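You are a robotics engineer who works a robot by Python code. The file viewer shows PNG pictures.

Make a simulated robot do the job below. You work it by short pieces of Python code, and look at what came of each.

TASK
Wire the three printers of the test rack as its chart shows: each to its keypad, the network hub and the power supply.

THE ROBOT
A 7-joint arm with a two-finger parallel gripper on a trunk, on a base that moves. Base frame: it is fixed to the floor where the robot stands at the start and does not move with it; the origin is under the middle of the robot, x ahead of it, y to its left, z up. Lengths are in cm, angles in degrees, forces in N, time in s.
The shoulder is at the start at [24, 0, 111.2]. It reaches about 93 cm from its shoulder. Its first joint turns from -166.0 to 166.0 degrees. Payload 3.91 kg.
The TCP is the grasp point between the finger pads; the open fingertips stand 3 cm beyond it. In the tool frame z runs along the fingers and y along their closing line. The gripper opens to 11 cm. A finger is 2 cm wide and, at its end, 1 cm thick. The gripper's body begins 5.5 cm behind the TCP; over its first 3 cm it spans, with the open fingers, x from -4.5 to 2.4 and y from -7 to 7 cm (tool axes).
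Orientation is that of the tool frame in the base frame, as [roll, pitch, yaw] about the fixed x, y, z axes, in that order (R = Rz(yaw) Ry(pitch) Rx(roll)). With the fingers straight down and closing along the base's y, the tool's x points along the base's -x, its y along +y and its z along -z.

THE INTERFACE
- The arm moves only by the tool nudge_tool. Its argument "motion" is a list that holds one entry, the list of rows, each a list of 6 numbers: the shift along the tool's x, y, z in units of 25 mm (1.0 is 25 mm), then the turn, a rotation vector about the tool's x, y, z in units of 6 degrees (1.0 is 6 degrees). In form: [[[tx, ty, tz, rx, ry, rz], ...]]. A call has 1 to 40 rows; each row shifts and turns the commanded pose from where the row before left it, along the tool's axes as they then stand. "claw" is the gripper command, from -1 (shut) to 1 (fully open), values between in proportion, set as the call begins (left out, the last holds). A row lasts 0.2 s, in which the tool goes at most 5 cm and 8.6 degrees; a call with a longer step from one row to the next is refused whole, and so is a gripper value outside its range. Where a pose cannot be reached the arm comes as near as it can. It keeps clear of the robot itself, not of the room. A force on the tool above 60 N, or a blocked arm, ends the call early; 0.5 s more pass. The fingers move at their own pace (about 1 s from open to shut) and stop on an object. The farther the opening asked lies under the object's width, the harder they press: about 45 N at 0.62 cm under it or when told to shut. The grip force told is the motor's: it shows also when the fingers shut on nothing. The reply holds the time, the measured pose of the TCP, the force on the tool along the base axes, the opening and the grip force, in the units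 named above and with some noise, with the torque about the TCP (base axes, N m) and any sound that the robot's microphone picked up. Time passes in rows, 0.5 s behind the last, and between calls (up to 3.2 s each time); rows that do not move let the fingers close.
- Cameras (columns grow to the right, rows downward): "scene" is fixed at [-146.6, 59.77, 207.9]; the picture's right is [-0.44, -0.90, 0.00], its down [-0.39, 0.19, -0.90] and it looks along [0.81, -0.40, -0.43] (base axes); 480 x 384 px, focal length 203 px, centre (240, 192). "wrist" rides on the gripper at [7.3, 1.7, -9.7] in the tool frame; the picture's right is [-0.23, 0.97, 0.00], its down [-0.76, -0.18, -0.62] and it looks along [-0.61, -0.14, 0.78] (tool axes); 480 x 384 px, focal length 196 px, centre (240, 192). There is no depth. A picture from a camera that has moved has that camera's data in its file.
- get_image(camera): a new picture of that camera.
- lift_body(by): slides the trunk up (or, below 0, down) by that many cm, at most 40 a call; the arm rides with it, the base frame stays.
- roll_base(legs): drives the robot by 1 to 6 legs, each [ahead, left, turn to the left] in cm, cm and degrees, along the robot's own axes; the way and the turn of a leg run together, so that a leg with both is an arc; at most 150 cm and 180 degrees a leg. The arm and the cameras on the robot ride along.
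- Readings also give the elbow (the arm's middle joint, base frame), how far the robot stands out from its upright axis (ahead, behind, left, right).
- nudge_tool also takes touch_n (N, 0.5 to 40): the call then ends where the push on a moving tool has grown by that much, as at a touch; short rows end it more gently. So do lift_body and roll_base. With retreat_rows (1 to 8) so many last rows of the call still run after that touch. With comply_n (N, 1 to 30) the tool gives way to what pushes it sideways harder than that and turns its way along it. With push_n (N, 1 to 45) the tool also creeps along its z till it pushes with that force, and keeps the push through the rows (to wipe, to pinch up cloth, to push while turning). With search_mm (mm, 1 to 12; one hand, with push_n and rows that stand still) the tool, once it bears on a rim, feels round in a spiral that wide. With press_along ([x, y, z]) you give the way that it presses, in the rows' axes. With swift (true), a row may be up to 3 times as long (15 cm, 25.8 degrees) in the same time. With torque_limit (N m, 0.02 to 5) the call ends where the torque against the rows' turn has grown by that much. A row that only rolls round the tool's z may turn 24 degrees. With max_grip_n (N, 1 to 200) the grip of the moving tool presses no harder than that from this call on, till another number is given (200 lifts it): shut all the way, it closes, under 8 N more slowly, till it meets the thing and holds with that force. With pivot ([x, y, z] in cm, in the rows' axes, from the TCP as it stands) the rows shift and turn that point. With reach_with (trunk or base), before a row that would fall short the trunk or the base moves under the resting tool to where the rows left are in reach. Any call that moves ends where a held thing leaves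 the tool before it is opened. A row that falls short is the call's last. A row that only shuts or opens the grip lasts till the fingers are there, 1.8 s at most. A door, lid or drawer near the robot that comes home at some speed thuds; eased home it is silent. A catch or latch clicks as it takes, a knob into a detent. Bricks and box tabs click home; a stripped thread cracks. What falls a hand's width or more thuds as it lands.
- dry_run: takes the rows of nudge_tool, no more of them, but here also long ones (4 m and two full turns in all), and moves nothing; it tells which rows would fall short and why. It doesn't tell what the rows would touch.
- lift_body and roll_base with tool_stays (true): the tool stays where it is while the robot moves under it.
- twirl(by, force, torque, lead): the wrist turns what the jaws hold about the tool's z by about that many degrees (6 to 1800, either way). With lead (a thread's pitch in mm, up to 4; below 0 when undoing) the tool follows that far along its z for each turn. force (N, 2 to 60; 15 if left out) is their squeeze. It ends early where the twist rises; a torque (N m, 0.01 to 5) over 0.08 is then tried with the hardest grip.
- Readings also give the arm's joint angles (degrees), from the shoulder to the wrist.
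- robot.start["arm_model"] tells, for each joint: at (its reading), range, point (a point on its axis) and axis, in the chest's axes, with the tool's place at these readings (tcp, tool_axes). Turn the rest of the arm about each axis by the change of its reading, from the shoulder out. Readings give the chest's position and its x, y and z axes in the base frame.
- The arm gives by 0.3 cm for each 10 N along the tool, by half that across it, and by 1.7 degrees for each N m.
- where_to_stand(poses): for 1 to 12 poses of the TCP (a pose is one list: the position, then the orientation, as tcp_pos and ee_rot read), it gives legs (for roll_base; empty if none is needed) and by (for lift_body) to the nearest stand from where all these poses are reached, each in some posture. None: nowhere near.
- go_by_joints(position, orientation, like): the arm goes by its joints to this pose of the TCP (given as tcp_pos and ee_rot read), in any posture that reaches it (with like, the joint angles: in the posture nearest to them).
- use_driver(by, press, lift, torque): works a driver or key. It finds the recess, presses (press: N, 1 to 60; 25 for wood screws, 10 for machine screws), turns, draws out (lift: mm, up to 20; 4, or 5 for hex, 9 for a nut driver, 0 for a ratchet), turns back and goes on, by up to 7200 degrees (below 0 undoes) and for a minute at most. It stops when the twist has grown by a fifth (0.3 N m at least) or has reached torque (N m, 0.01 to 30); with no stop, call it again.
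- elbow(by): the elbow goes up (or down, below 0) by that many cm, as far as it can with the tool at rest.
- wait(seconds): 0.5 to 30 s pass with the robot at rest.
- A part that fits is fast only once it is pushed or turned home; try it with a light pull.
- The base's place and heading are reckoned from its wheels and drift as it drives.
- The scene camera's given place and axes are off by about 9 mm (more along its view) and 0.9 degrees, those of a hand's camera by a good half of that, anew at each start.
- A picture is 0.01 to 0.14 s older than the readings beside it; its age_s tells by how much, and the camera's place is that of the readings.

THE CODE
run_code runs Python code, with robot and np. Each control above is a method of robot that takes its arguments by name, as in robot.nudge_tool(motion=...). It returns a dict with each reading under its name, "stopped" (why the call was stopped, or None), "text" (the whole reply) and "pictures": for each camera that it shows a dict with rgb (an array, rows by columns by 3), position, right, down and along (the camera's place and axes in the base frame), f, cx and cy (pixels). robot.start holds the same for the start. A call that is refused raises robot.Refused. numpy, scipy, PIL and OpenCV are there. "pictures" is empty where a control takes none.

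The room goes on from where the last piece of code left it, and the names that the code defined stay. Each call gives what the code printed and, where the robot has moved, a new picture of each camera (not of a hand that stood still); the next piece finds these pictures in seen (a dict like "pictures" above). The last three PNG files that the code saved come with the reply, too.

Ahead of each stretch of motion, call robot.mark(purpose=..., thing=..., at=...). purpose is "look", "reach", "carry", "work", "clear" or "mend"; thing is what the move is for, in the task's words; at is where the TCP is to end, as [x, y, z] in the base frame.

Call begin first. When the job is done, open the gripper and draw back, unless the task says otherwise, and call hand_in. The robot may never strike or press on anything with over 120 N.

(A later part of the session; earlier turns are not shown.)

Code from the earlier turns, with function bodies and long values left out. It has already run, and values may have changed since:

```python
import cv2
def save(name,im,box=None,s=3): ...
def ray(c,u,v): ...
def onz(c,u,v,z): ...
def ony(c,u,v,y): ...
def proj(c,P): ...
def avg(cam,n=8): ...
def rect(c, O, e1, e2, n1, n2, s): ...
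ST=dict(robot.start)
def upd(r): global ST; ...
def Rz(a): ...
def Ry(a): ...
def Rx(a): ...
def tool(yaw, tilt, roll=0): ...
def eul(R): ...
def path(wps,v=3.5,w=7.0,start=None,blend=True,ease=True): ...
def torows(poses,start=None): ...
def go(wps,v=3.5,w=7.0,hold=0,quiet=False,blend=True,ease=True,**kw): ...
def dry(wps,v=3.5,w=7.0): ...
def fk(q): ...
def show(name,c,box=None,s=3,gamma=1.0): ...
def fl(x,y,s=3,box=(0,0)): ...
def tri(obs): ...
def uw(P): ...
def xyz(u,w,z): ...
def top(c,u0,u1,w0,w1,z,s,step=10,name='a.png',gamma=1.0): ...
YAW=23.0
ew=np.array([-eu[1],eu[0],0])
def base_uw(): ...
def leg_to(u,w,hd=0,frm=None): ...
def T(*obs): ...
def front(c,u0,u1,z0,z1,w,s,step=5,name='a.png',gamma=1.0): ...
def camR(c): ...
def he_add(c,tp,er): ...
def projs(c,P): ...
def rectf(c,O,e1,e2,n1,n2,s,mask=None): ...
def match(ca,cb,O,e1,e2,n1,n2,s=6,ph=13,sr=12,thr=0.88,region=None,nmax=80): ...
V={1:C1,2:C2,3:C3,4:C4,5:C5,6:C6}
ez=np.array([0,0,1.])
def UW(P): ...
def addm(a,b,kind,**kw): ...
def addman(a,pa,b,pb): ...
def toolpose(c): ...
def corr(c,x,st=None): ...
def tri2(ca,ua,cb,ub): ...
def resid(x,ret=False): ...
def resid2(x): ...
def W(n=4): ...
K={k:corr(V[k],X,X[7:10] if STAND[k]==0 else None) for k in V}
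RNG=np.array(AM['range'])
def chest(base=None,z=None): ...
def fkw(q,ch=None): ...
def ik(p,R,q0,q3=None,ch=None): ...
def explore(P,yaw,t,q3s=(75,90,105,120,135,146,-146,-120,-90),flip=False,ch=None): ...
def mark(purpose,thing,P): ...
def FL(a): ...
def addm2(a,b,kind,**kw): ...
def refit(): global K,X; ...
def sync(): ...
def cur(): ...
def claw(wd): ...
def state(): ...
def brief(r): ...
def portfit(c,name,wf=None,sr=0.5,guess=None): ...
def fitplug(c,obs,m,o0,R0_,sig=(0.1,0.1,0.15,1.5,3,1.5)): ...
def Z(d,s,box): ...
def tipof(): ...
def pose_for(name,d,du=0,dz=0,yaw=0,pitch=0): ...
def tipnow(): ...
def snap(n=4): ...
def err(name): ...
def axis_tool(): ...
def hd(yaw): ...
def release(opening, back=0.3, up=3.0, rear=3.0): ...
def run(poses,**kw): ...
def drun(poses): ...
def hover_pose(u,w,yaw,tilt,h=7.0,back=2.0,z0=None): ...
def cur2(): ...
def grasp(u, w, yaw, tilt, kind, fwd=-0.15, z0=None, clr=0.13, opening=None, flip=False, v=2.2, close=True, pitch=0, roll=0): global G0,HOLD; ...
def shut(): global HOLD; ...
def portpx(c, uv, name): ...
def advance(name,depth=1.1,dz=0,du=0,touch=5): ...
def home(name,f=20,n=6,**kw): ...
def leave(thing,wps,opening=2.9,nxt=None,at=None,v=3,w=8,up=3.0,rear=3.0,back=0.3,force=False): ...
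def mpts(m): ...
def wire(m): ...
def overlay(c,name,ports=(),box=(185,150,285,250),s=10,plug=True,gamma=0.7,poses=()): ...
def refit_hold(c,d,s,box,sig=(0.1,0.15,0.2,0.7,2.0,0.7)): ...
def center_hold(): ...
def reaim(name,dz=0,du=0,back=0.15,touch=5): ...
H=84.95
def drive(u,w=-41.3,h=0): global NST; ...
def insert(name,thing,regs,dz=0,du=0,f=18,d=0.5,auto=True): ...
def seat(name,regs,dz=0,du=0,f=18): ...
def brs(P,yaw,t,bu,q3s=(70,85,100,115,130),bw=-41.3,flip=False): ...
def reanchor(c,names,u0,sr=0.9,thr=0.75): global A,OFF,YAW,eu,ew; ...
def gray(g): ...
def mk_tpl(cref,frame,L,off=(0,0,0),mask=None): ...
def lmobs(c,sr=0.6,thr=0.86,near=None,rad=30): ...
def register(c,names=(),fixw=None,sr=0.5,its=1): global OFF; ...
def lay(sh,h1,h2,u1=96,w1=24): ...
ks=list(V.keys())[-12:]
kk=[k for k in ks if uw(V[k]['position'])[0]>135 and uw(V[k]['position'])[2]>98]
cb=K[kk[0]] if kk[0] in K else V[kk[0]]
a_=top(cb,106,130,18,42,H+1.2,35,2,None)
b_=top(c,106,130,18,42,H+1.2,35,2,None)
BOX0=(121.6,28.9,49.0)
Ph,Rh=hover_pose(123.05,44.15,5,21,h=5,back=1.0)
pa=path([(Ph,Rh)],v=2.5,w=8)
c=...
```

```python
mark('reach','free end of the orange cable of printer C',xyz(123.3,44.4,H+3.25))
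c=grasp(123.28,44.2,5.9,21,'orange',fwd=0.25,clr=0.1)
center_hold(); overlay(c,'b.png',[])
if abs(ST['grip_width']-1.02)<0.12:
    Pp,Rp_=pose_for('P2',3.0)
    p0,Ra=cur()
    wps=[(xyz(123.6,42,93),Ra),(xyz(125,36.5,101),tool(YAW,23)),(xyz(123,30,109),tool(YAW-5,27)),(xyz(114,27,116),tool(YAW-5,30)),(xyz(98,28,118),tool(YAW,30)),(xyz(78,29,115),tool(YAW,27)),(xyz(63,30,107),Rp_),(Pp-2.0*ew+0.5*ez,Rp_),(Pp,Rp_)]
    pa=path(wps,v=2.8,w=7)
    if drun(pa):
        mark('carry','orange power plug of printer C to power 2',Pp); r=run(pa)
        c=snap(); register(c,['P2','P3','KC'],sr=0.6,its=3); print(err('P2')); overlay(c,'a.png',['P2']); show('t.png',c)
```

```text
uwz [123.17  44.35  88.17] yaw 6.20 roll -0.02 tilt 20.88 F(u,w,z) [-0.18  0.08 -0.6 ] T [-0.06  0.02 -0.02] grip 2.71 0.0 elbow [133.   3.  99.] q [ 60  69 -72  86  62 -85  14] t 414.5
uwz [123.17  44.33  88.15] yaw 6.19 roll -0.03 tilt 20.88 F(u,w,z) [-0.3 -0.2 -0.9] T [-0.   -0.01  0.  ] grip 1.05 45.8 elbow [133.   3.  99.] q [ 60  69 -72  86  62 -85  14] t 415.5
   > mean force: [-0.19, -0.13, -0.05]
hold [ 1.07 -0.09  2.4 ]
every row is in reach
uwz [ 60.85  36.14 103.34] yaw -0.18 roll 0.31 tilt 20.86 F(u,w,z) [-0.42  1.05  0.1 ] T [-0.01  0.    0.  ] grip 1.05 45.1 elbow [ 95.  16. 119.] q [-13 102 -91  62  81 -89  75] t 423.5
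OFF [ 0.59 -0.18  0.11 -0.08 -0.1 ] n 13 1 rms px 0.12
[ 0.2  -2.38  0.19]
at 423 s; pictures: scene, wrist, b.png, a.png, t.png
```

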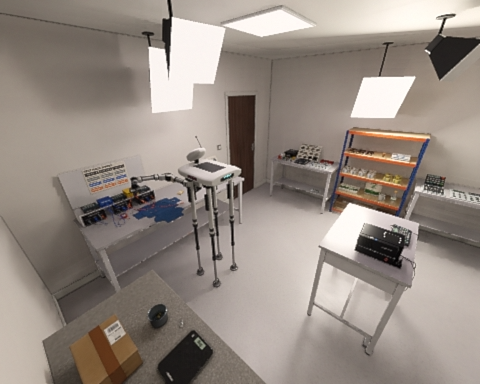

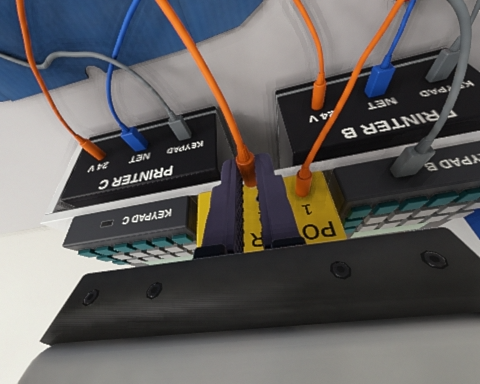

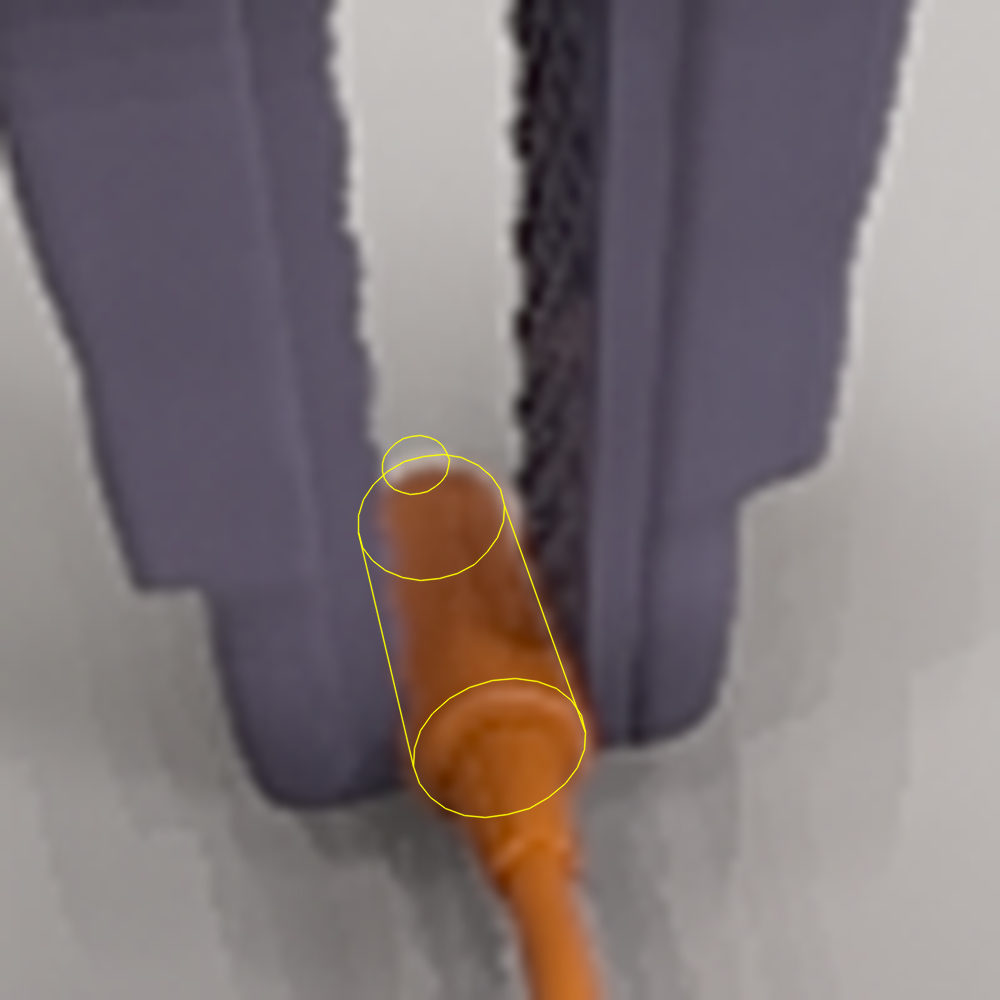

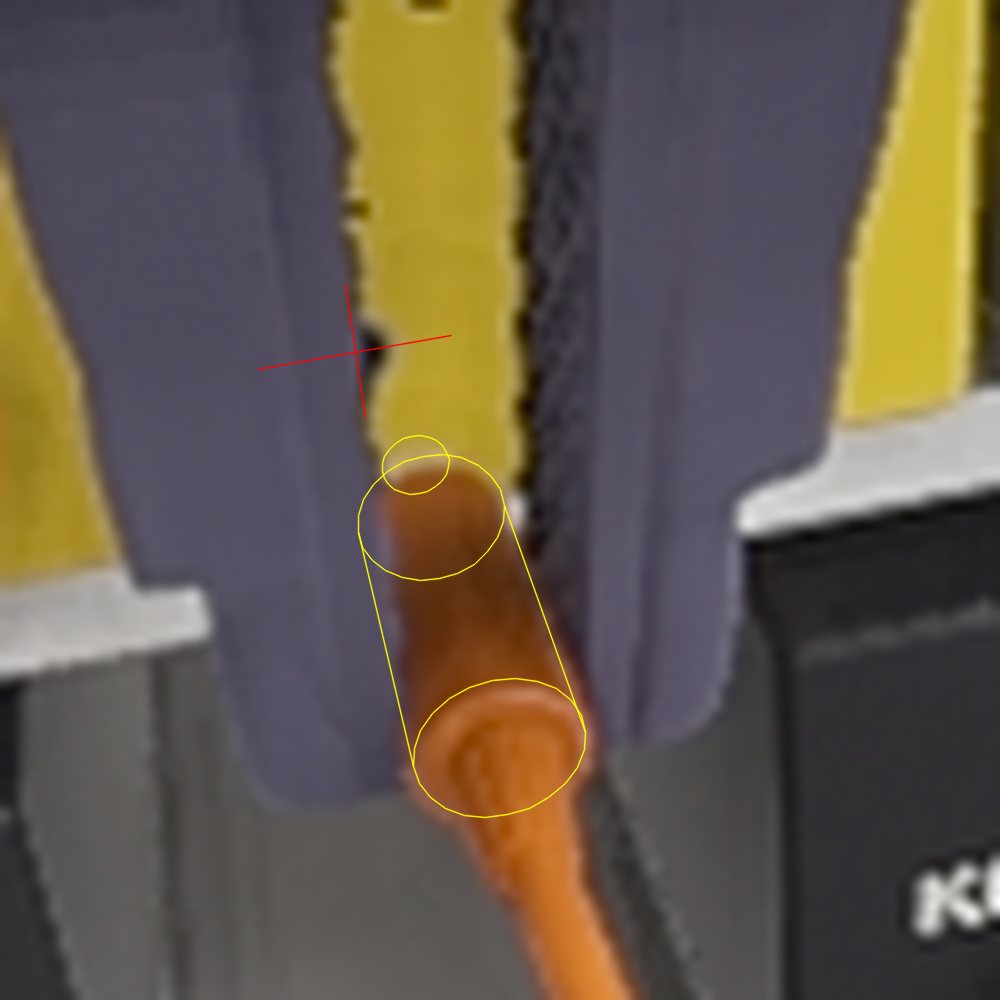

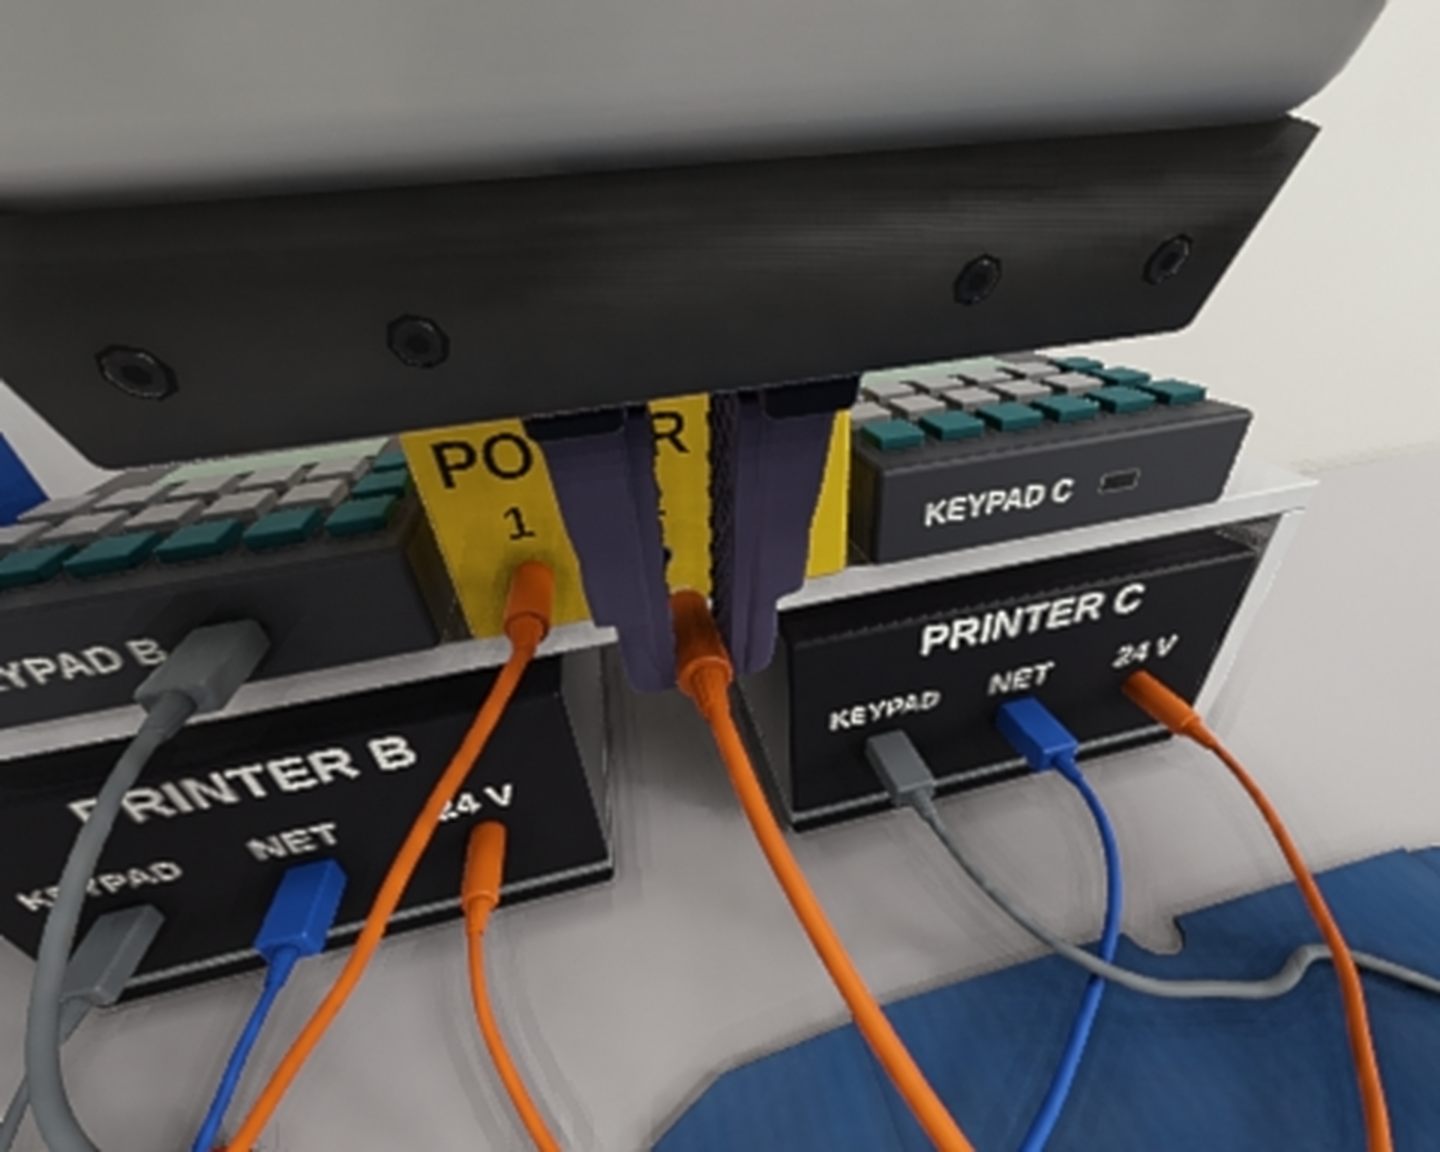

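```python
refit_hold(c,dict(TR=(497,685),RL=(410,776),RR=(594,742),TF=(427,468)),10,(185,150),sig=(0.12,0.05,0.2,0.5,1.0,0.5))
print(err('P2'), uw(cur()[0]), uw(np.array(ST['tcp_pos'])))
c=insert('P2','orange power plug of printer C into power 2',['KC'],dz=0.03)
```

```text
fit d(f,l,v,roll,pitch-down,yaw) [-0.05 -0.01 -0.04  0.06  0.59 -0.05] res px [ 0.2 -0.4 -0.6  0.1  0.5  0.1  0.1  0.2]
hold [ 1.13 -0.05  2.41] tilt for level plug 21.5 side -0.0
[ 0.21 -2.43  0.11] [ 60.85  36.14 103.34] [ 60.84  36.09 103.26]
OFF [ 0.56 -0.13 -0.04 -0.02 -0.11] n 13 1 rms px 0.11
near [ 0.09 -0.66 -0.02]
uwz [ 60.65  38.84 102.95] yaw 0.40 roll -0.16 tilt 21.65 F(u,w,z) [-0.87  1.79 -1.4 ] T [ 0.04 -0.02  0.02] grip 1.05 45.5 elbow [ 93.  16. 118.] q [-15 101 -91  54  79 -88  69] t 426.0
stopped in row 5: the force on the tool  []
OFF [ 0.61 -0.2  -0.04  0.02 -0.19] n 13 1 rms px 0.13
touch [-0.02  0.33 -0.08]
uwz [ 60.5   39.56 103.1 ] yaw 0.40 roll -0.60 tilt 20.41 F(u,w,z) [  7.06 -18.58  -4.8 ] T [-0.5  -0.18 -0.17] grip 1.05 45.0 elbow [ 92.  16. 118.] q [-17 101 -91  49  80 -89  66] t 427.6
   > mean force: [-8.07, -7.1, -3.15]
   > heard: snap
err [-0.16  0.99 -0.  ]
OFF [ 0.48 -0.17  0.04  0.02 -0.13] n 13 1 rms px 0.12
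home [-0.03  0.97 -0.09]
at 428 s; pictures: scene, wrist, b.png, a.png
```

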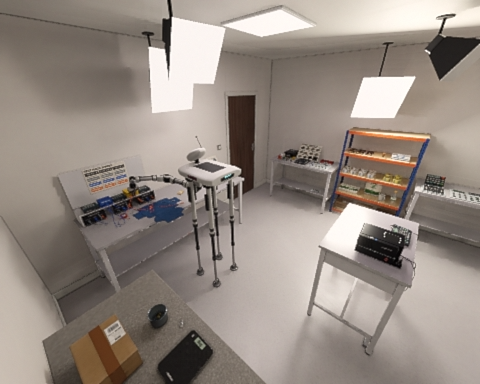

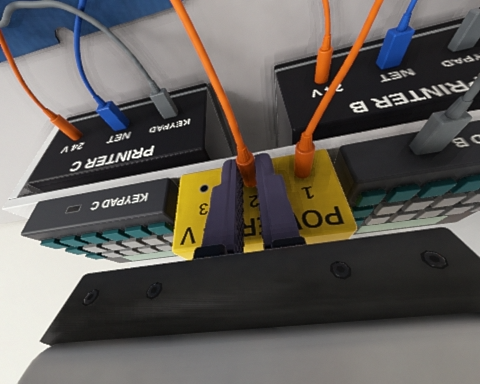

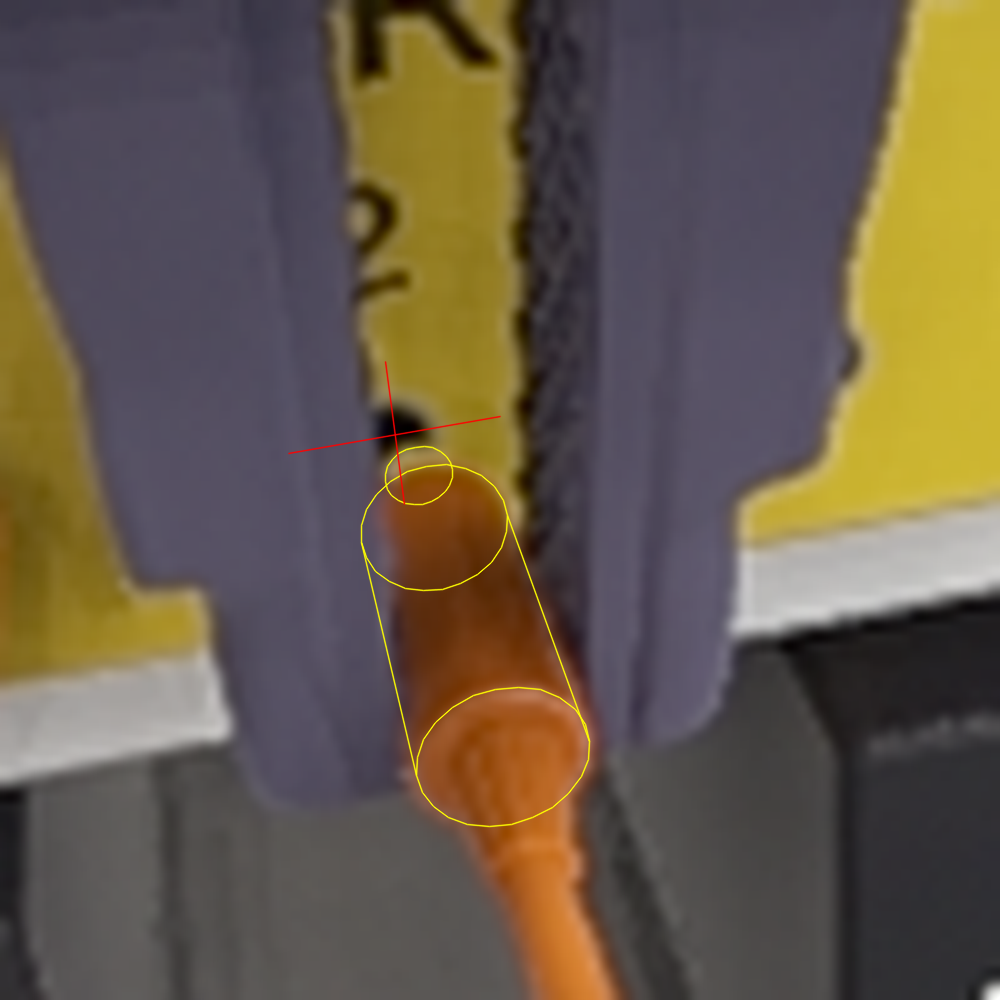

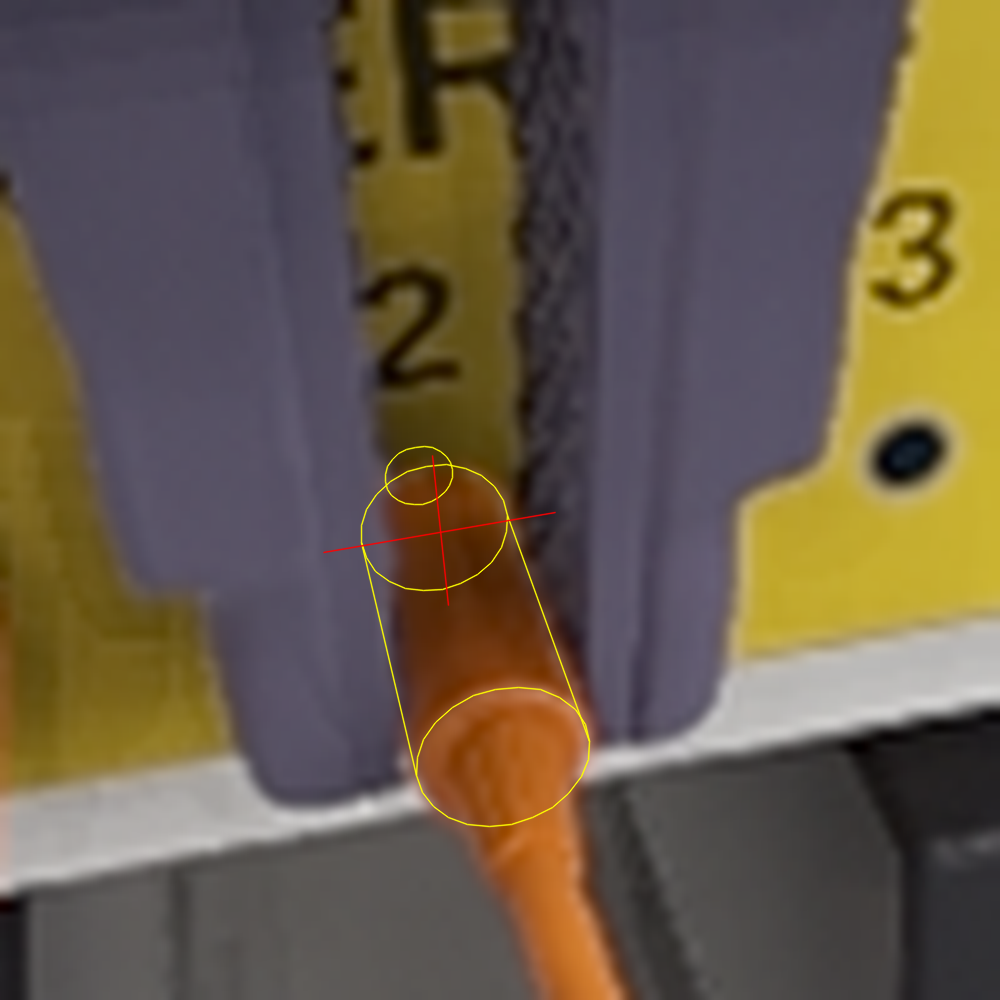

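```python
Ph,Rh=xyz(115.4,31.35,H+13)-1.5*hd(-63),tool(YAW-63,10)
wps=[(xyz(72,31,110),tool(YAW-8,20)),(xyz(100,28,105),tool(YAW-45,14)),(Ph,Rh)]
pre,w1=release(2.3,back=0.35,up=4,rear=1.5)
pa=path([w1]+wps,v=3.3,w=8,start=pre[-1])
if drun(pre+pa):
    mark('clear','orange power plug in power 2',w1[0]); r=run(pre+pa[:5],claw=claw(2.3))
    if not r['stopped']:
        mark('mend','yellow box pushed aside by the cable',Ph); r=run(pa[5:],claw=claw(8.2)); c=snap()
        top(c,106,130,18,42,H+1.2,35,2,'t.png'); top(c,100,170,0,60,H+1.2,14,5,'a.png'); show('b.png',c)
```

```text
every row is in reach
uwz [ 69.68  32.93 109.03] yaw -5.96 roll 0.12 tilt 21.67 F(u,w,z) [-0.58 -0.84  0.2 ] T [ 0.01 -0.   -0.03] grip 2.25 0.1 elbow [104.  18. 122.] q [  2 107 -84  82  84 -97  86] t 429.9
uwz [113.96  30.37  97.86] yaw -63.39 roll 0.12 tilt 9.38 F(u,w,z) [0.67 0.04 0.5 ] T [-0.01 -0.02 -0.01] grip 8.18 0.0 elbow [136.   3. 117.] q [ 63  98 -86 111  91 -95 112] t 433.4
at 433 s; pictures: scene, wrist, t.png, a.png, b.png
```

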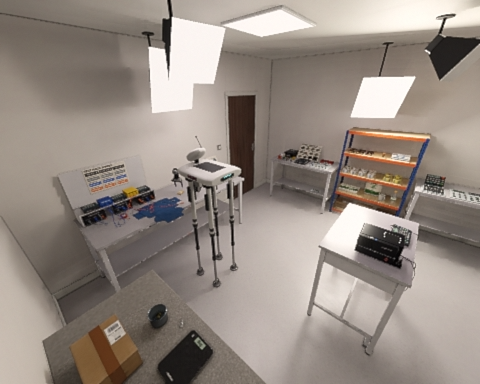

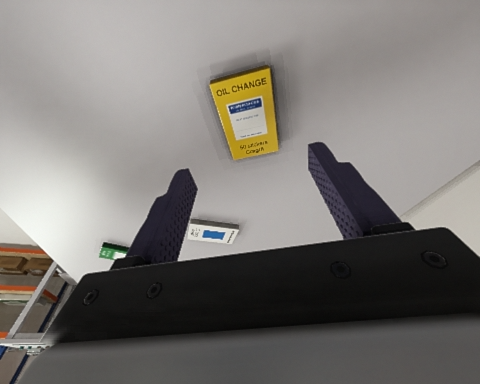

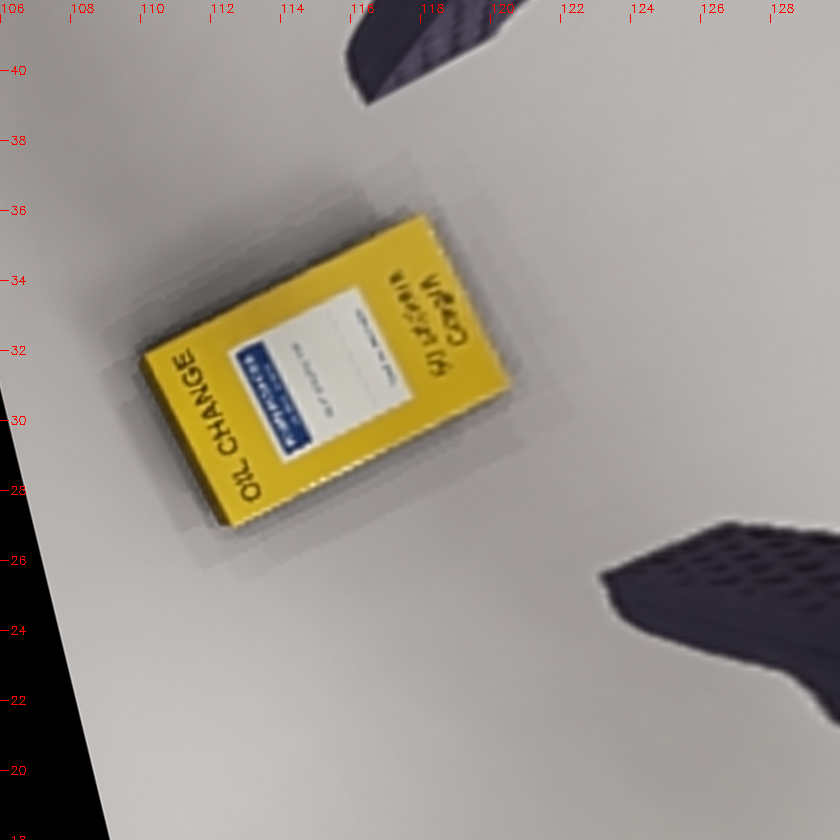

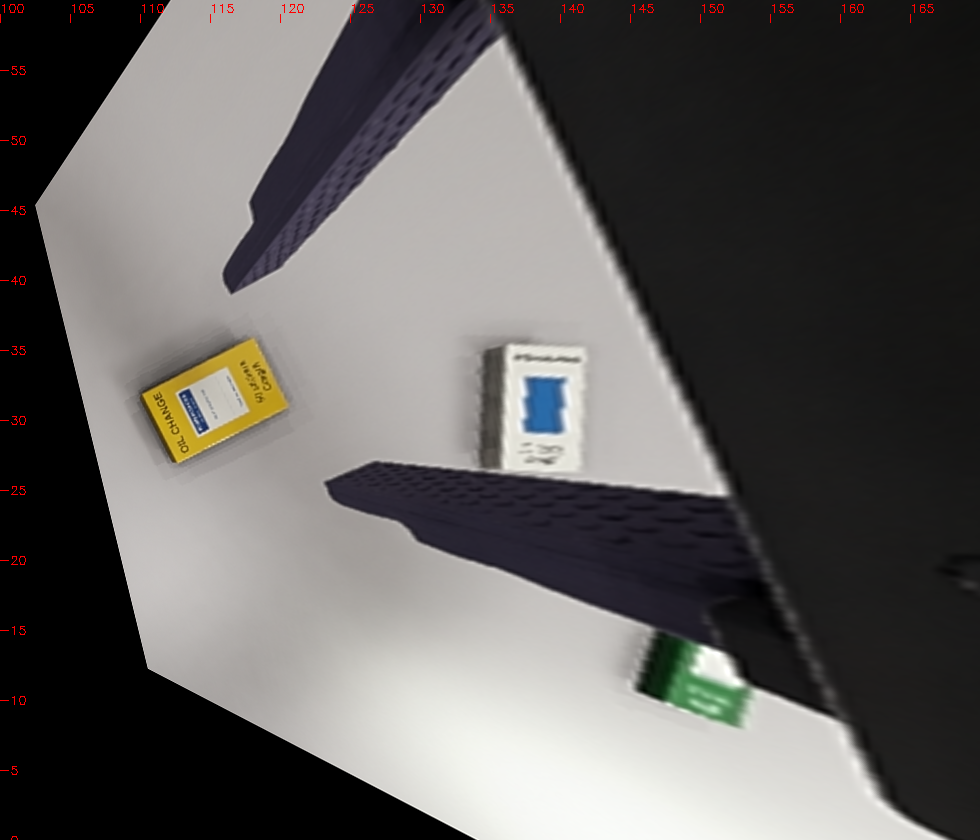

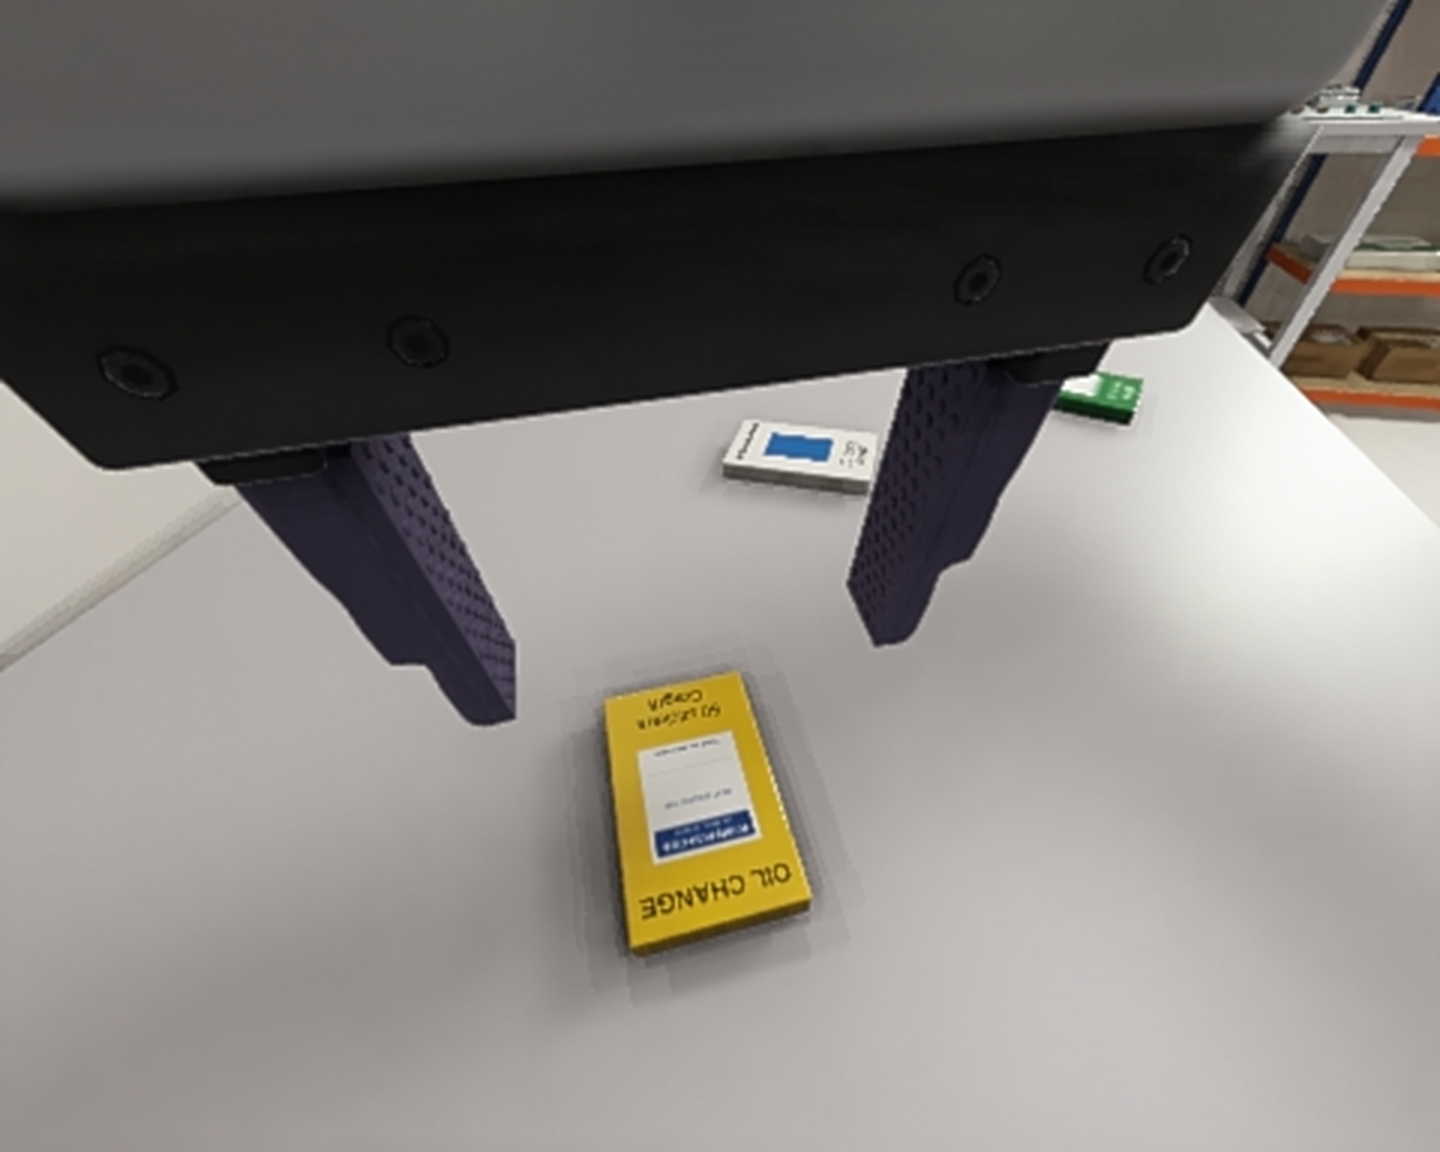

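```python
Rg=tool(YAW-63,3); Pg=xyz(115.4,31.45,H+3.33)-0.15*hd(-63)
mark('mend','yellow box pushed aside by the cable',Pg)
st_=cur2(); pa=path([(Pg+3*ez,Rg),(Pg,Rg)],v=2.2,start=st_)
r=upd(robot.nudge_tool(motion=[torows(pa,st_)])); brief(r)
if not r['stopped']:
    r=upd(robot.nudge_tool(motion=[[[0.]*6]],claw=-1,max_grip_n=10)); brief(r)
    if 4.9<ST['grip_width']<5.9:
        pg_,Ra=cur()
        Pe=xyz(BOX0[0],BOX0[1],pg_[2]+0.02)-0.15*hd(-41); Re=Rz(22)@Ra
        mark('mend','yellow box back to its place',Pe)
        pa=path([(pg_+1.8*ez,Ra),(Pe+1.8*ez,Re),(Pe,Re)],v=1.3,w=5)
        r=run(pa); c=snap(); top(c,106,130,18,42,H+1.2,35,2,'t.png')
```

```text
uwz [115.4   31.39  88.16] yaw -62.98 roll -0.16 tilt 3.20 F(u,w,z) [-0.33  0.25 -0.4 ] T [-0.02 -0.02  0.02] grip 8.18 0.2 elbow [136.   2. 110.] q [ 63  88 -93 106  85 -88 107] t 435.0
uwz [115.41  31.37  88.17] yaw -63.00 roll -0.16 tilt 3.22 F(u,w,z) [ 0.39 -0.6  -0.4 ] T [ 0.03 -0.    0.  ] grip 5.54 11.8 elbow [136.   2. 110.] q [ 63  88 -93 106  85 -88 107] t 437.4
   > mean force: [0.05, 0.02, -0.01]
uwz [121.47  28.89  88.22] yaw -40.94 roll -0.32 tilt 3.25 F(u,w,z) [-0.13  0.71  0.6 ] T [-0.    0.02  0.  ] grip 5.54 11.4 elbow [139.  -3. 110.] q [ 73  89 -93 109  84 -87  78] t 439.6
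at 440 s; pictures: scene, wrist, t.png
```

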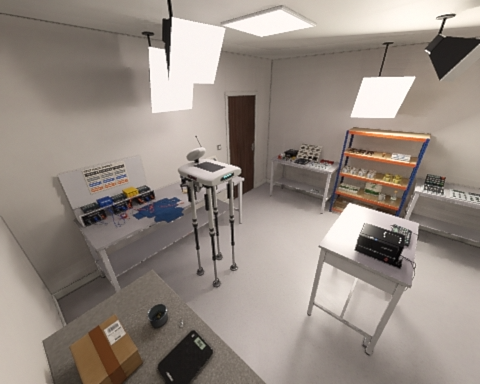

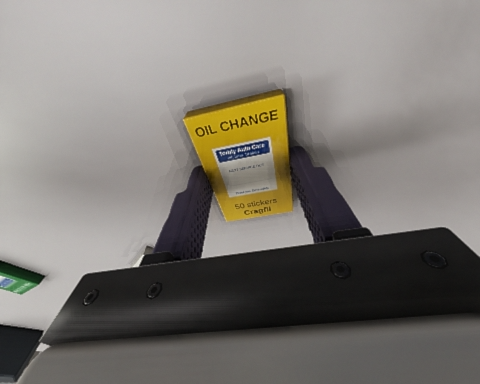

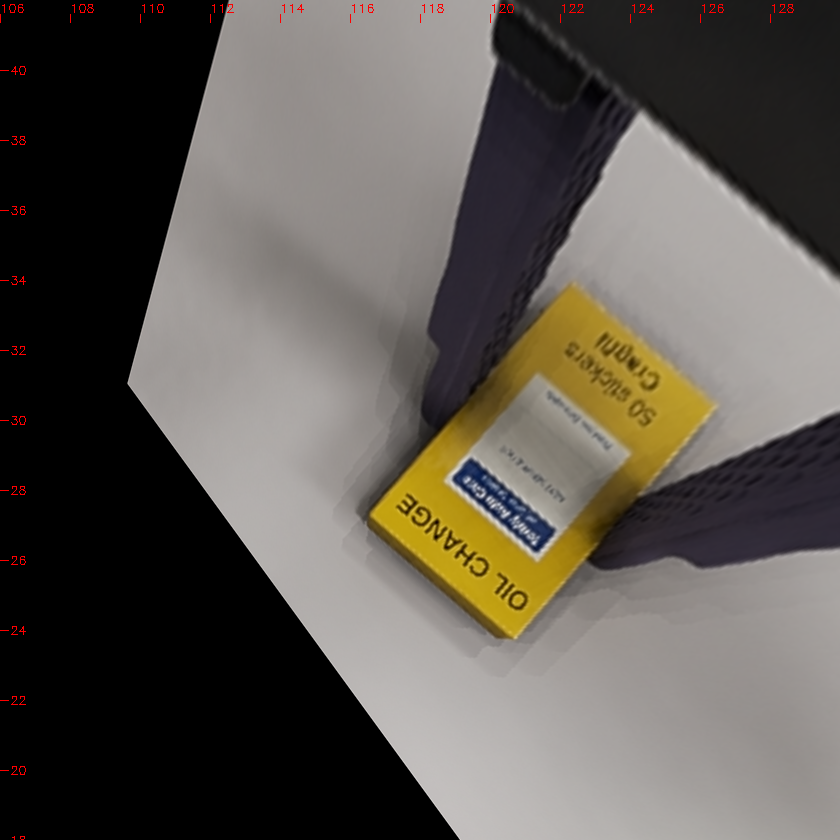

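```python
def brr(P,yaw,t,bu,q3s=(-80,-95,-110),bw=-41.3):
    R=tool(YAW+yaw,t); ch=chest((bu,bw,0))
    for q3 in q3s:
        best=None
        for q7 in(0,130):
            qq,e=ik(xyz(*P),R,[70,90,q3,100,90,-80,q7],q3,ch)
            if best is None or e<best[1]: best=(qq,e)
        if best[1]<0.05: print('   ',bu,best[0].round(0),'elbow',uw(fkw(best[0],ch)[2][3]).round(0))
print(RNG)
for bu in (58,64,70):
    print('base',bu)
    print(' grey'); brr((93,19,H+3.5),-128,20,bu)
    print(' orB'); brr((99,6,H+3.3),-115,21,bu)
    print(' KC'); brr((76.5,39,103),0,21,bu,q3s=(-90,))
    print(' P3'); brr((64.4,39,103),0,21,bu,q3s=(-90,))
```

```text
[[-164.  164.]
 [ -66.  124.]
 [-147.  147.]
 [   2.  147.]
 [-164.  164.]
 [-115.  115.]
 [-172.  172.]]
base 58
 grey
    58 [  88.   89.  -95.  103.   76. -101.  143.] elbow [ 94. -12. 111.]
    58 [  84.  107. -110.  103.   91.  -83.  145.] elbow [ 92. -10. 121.]
 orB
    58 [112.  88. -95. 118.  68. -97. 121.] elbow [ 93. -27. 110.]
    58 [ 107.  110. -110.  118.   81.  -75.  127.] elbow [ 92. -24. 123.]
 KC
    58 [ 70. 108. -90.  97.  98. -69.  28.] elbow [ 89.  -2. 122.]
 P3
    58 [ 61. 110. -90. 103.  95. -70.  45.] elbow [ 86.   3. 124.]
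base 64
 grey
    64 [  85.   89.  -95.  110.   78. -103.  153.] elbow [100. -11. 111.]
    64 [  81.  109. -110.  110.   93.  -83.  154.] elbow [ 97.  -8. 122.]
 orB
    64 [ 111.   86.  -95.  126.   68. -102.  130.] elbow [ 99. -26. 109.]
    64 [ 105.  113. -110.  126.   82.  -76.  136.] elbow [ 97. -22. 124.]
 KC
    64 [ 66. 109. -90. 101.  96. -69.  36.] elbow [ 94.  -0. 123.]
 P3
    64 [ 54. 110. -90. 104.  93. -72.  52.] elbow [ 89.   6. 124.]
base 70
 grey
    70 [  81.   89.  -95.  116.   81. -105.  162.] elbow [105.  -8. 110.]
    70 [  76.  111. -110.  116.   95.  -83.  163.] elbow [102.  -6. 123.]
 orB
    70 [ 108.   84.  -95.  134.   69. -107.  139.] elbow [105. -25. 108.]
    70 [ 101.  115. -110.  134.   83.  -76.  147.] elbow [103. -20. 126.]
 KC
    70 [ 61. 110. -90. 103.  95. -70.  45.] elbow [ 98.   3. 124.]
 P3
    70 [ 47. 110. -90. 103.  92. -74.  59.] elbow [ 92.   9. 124.]
at 440 s; pictures: none, as the robot has not moved
```

```python
p0,Ra=cur()
Pt_,Rt_=xyz(134.5,19.5,101),tool(YAW-112,20)
pre=[(p0,Ra)]*4
pa=path([(p0+5*ez,Ra),(Pt_,Rt_)],v=3,w=8,start=(p0,Ra))
if drun(pre+pa):
    mark('clear','yellow box',p0+5*ez); r=run(pre+pa[:3],claw=claw(7.5),max_grip_n=200)
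    if not r['stopped']:
        mark('reach','free end of the grey cable of printer C',xyz(88,19.5,101)); r=run(pa[3:],claw=claw(2.9))
        if not r['stopped']:
            r=drive(60); c=snap(); top(c,75,130,-5,42,H+1.0,18,2,'t.png'); show('b.png',c)
```

```text
every row is in reach
uwz [122.63  28.07  93.72] yaw -47.13 roll -0.83 tilt 4.51 F(u,w,z) [ 0.37  0.6  -0.3 ] T [-0.02 -0.02  0.01] grip 7.57 0.0 elbow [140.  -4. 113.] q [ 74  92 -88 110  88 -91  83] t 441.9
uwz [134.47  19.29 101.17] yaw -112.12 roll -0.40 tilt 20.22 F(u,w,z) [-0.09  0.8  -0.6 ] T [-0.06 -0.01  0.  ] grip 2.89 0.0 elbow [140. -12. 122.] q [  88  107  -87  113   93 -101  137] t 444.2
uwz [ 90.09  19.02 101.21] yaw -113.13 roll -0.36 tilt 20.15 F(u,w,z) [-0.35 -0.07  1.2 ] T [-0.03  0.   -0.02] grip 2.89 0.0 elbow [ 96. -12. 122.] q [  88  107  -87  113   93 -101  137] t 448.3
base [ 60.99 -40.8   -0.76]
at 448 s; pictures: scene, wrist, t.png, b.png
```

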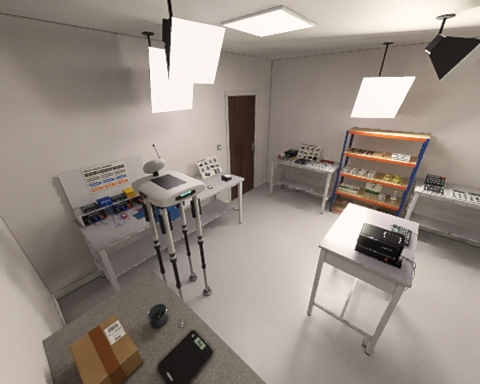

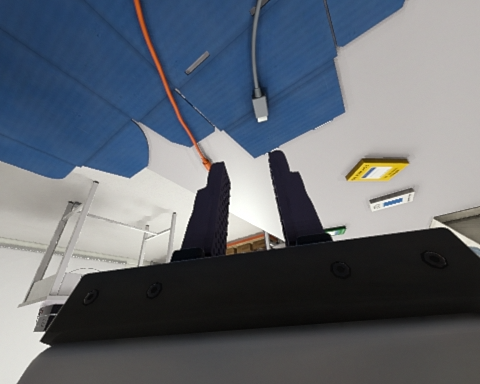

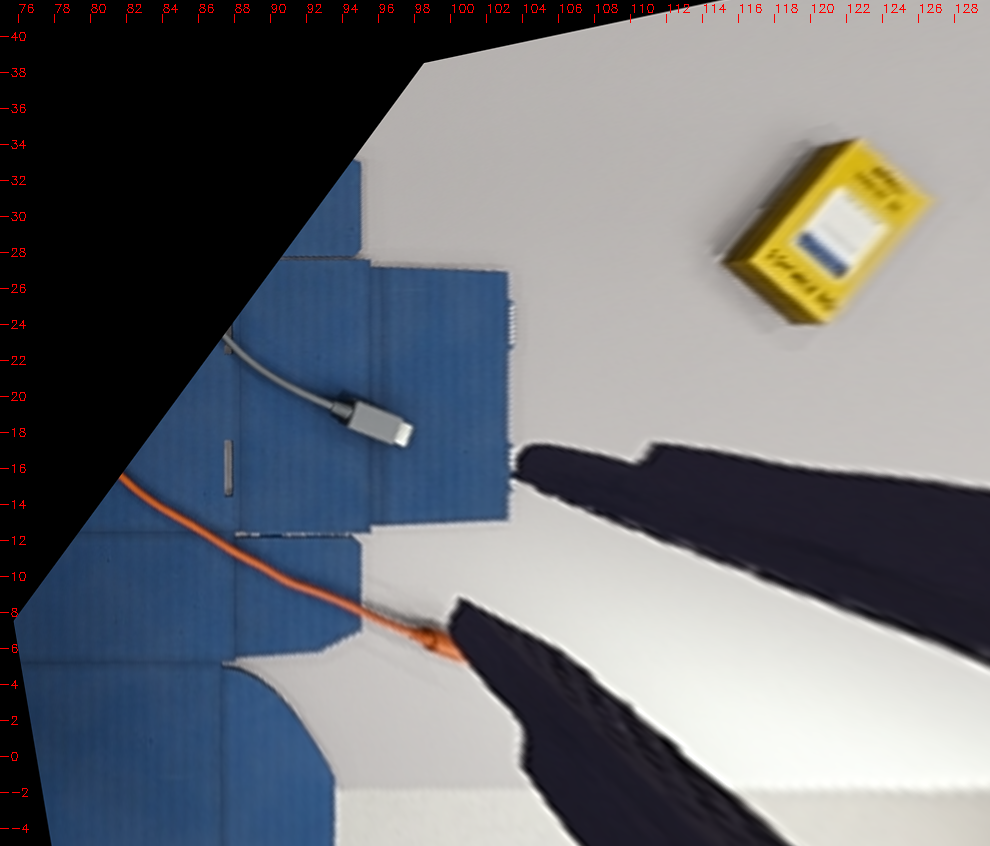

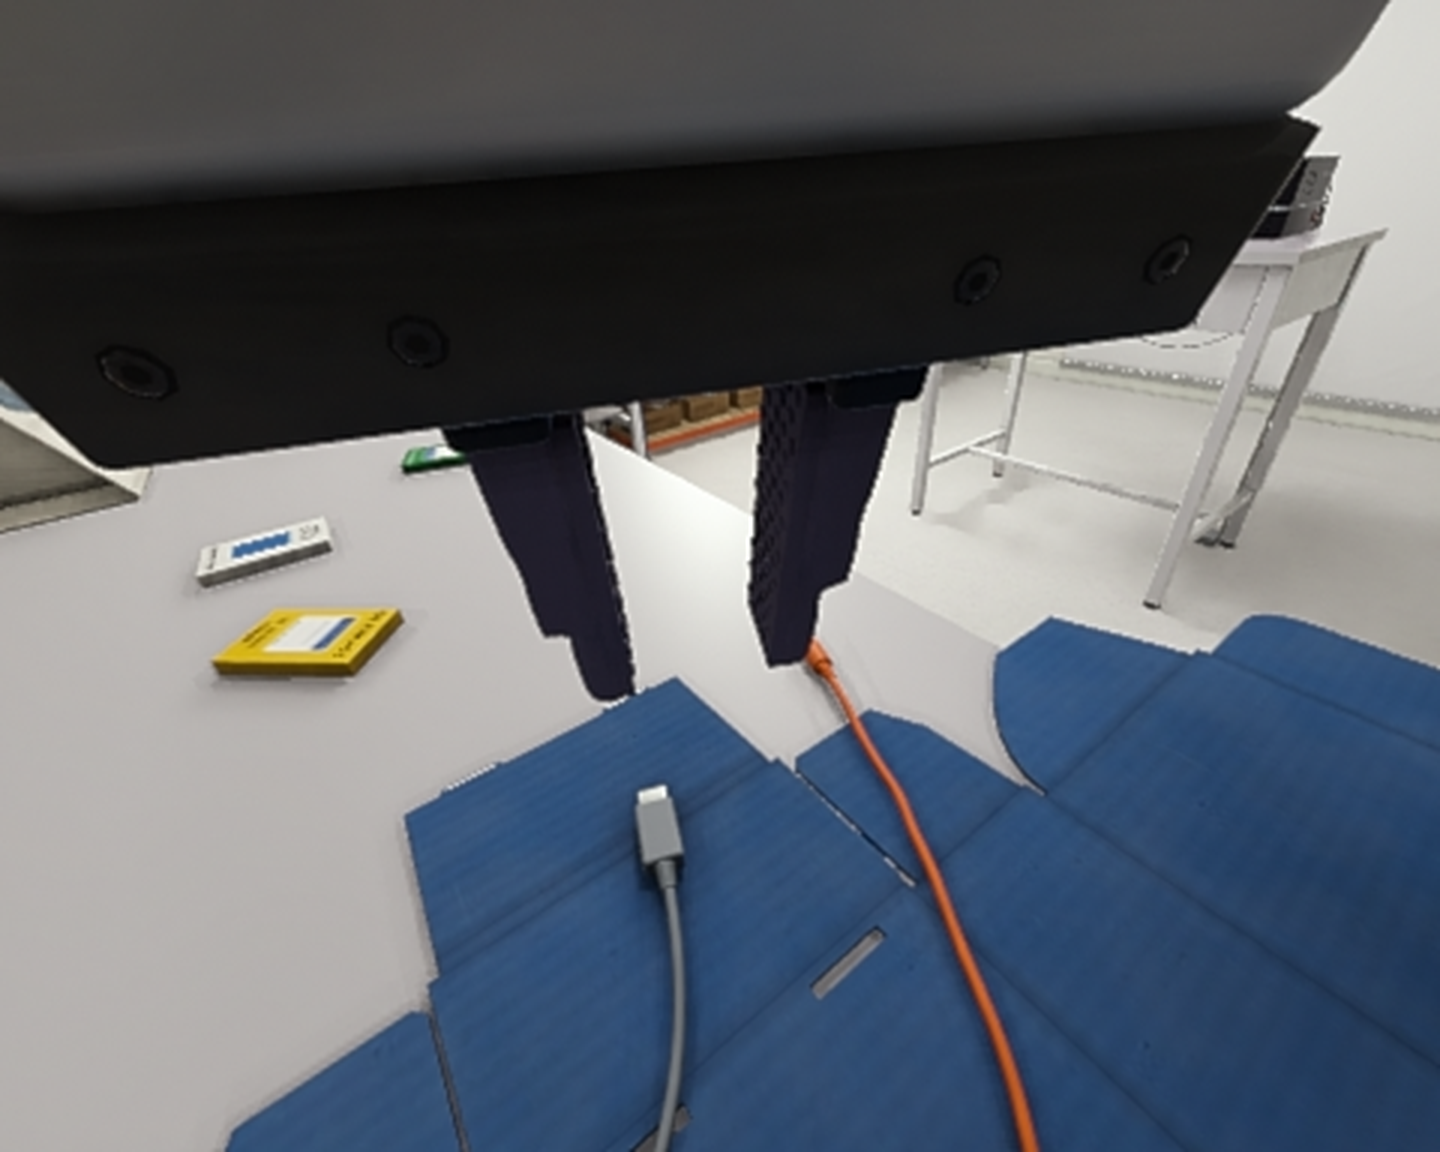

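```python
Ph,Rh=hover_pose(94.5,19.1,-113,20,h=5,back=1.0,z0=H+0.2)
pa=path([(Ph,Rh)],v=2.5,w=8)
if drun(pa):
    mark('reach','free end of the grey cable of printer C',Ph); r=run(pa); c=snap()
    top(c,92,99,15,22,H+1.1,140,1,'t.png')
```

```text
every row is in reach
uwz [93.73 19.49 93.28] yaw -113.18 roll -0.36 tilt 20.24 F(u,w,z) [ 0.05 -0.89  0.5 ] T [-0.01  0.02  0.03] grip 2.89 0.1 elbow [ 97. -12. 118.] q [ 87 101 -96 109  84 -95 134] t 449.7
at 450 s; pictures: scene, wrist, t.png
```

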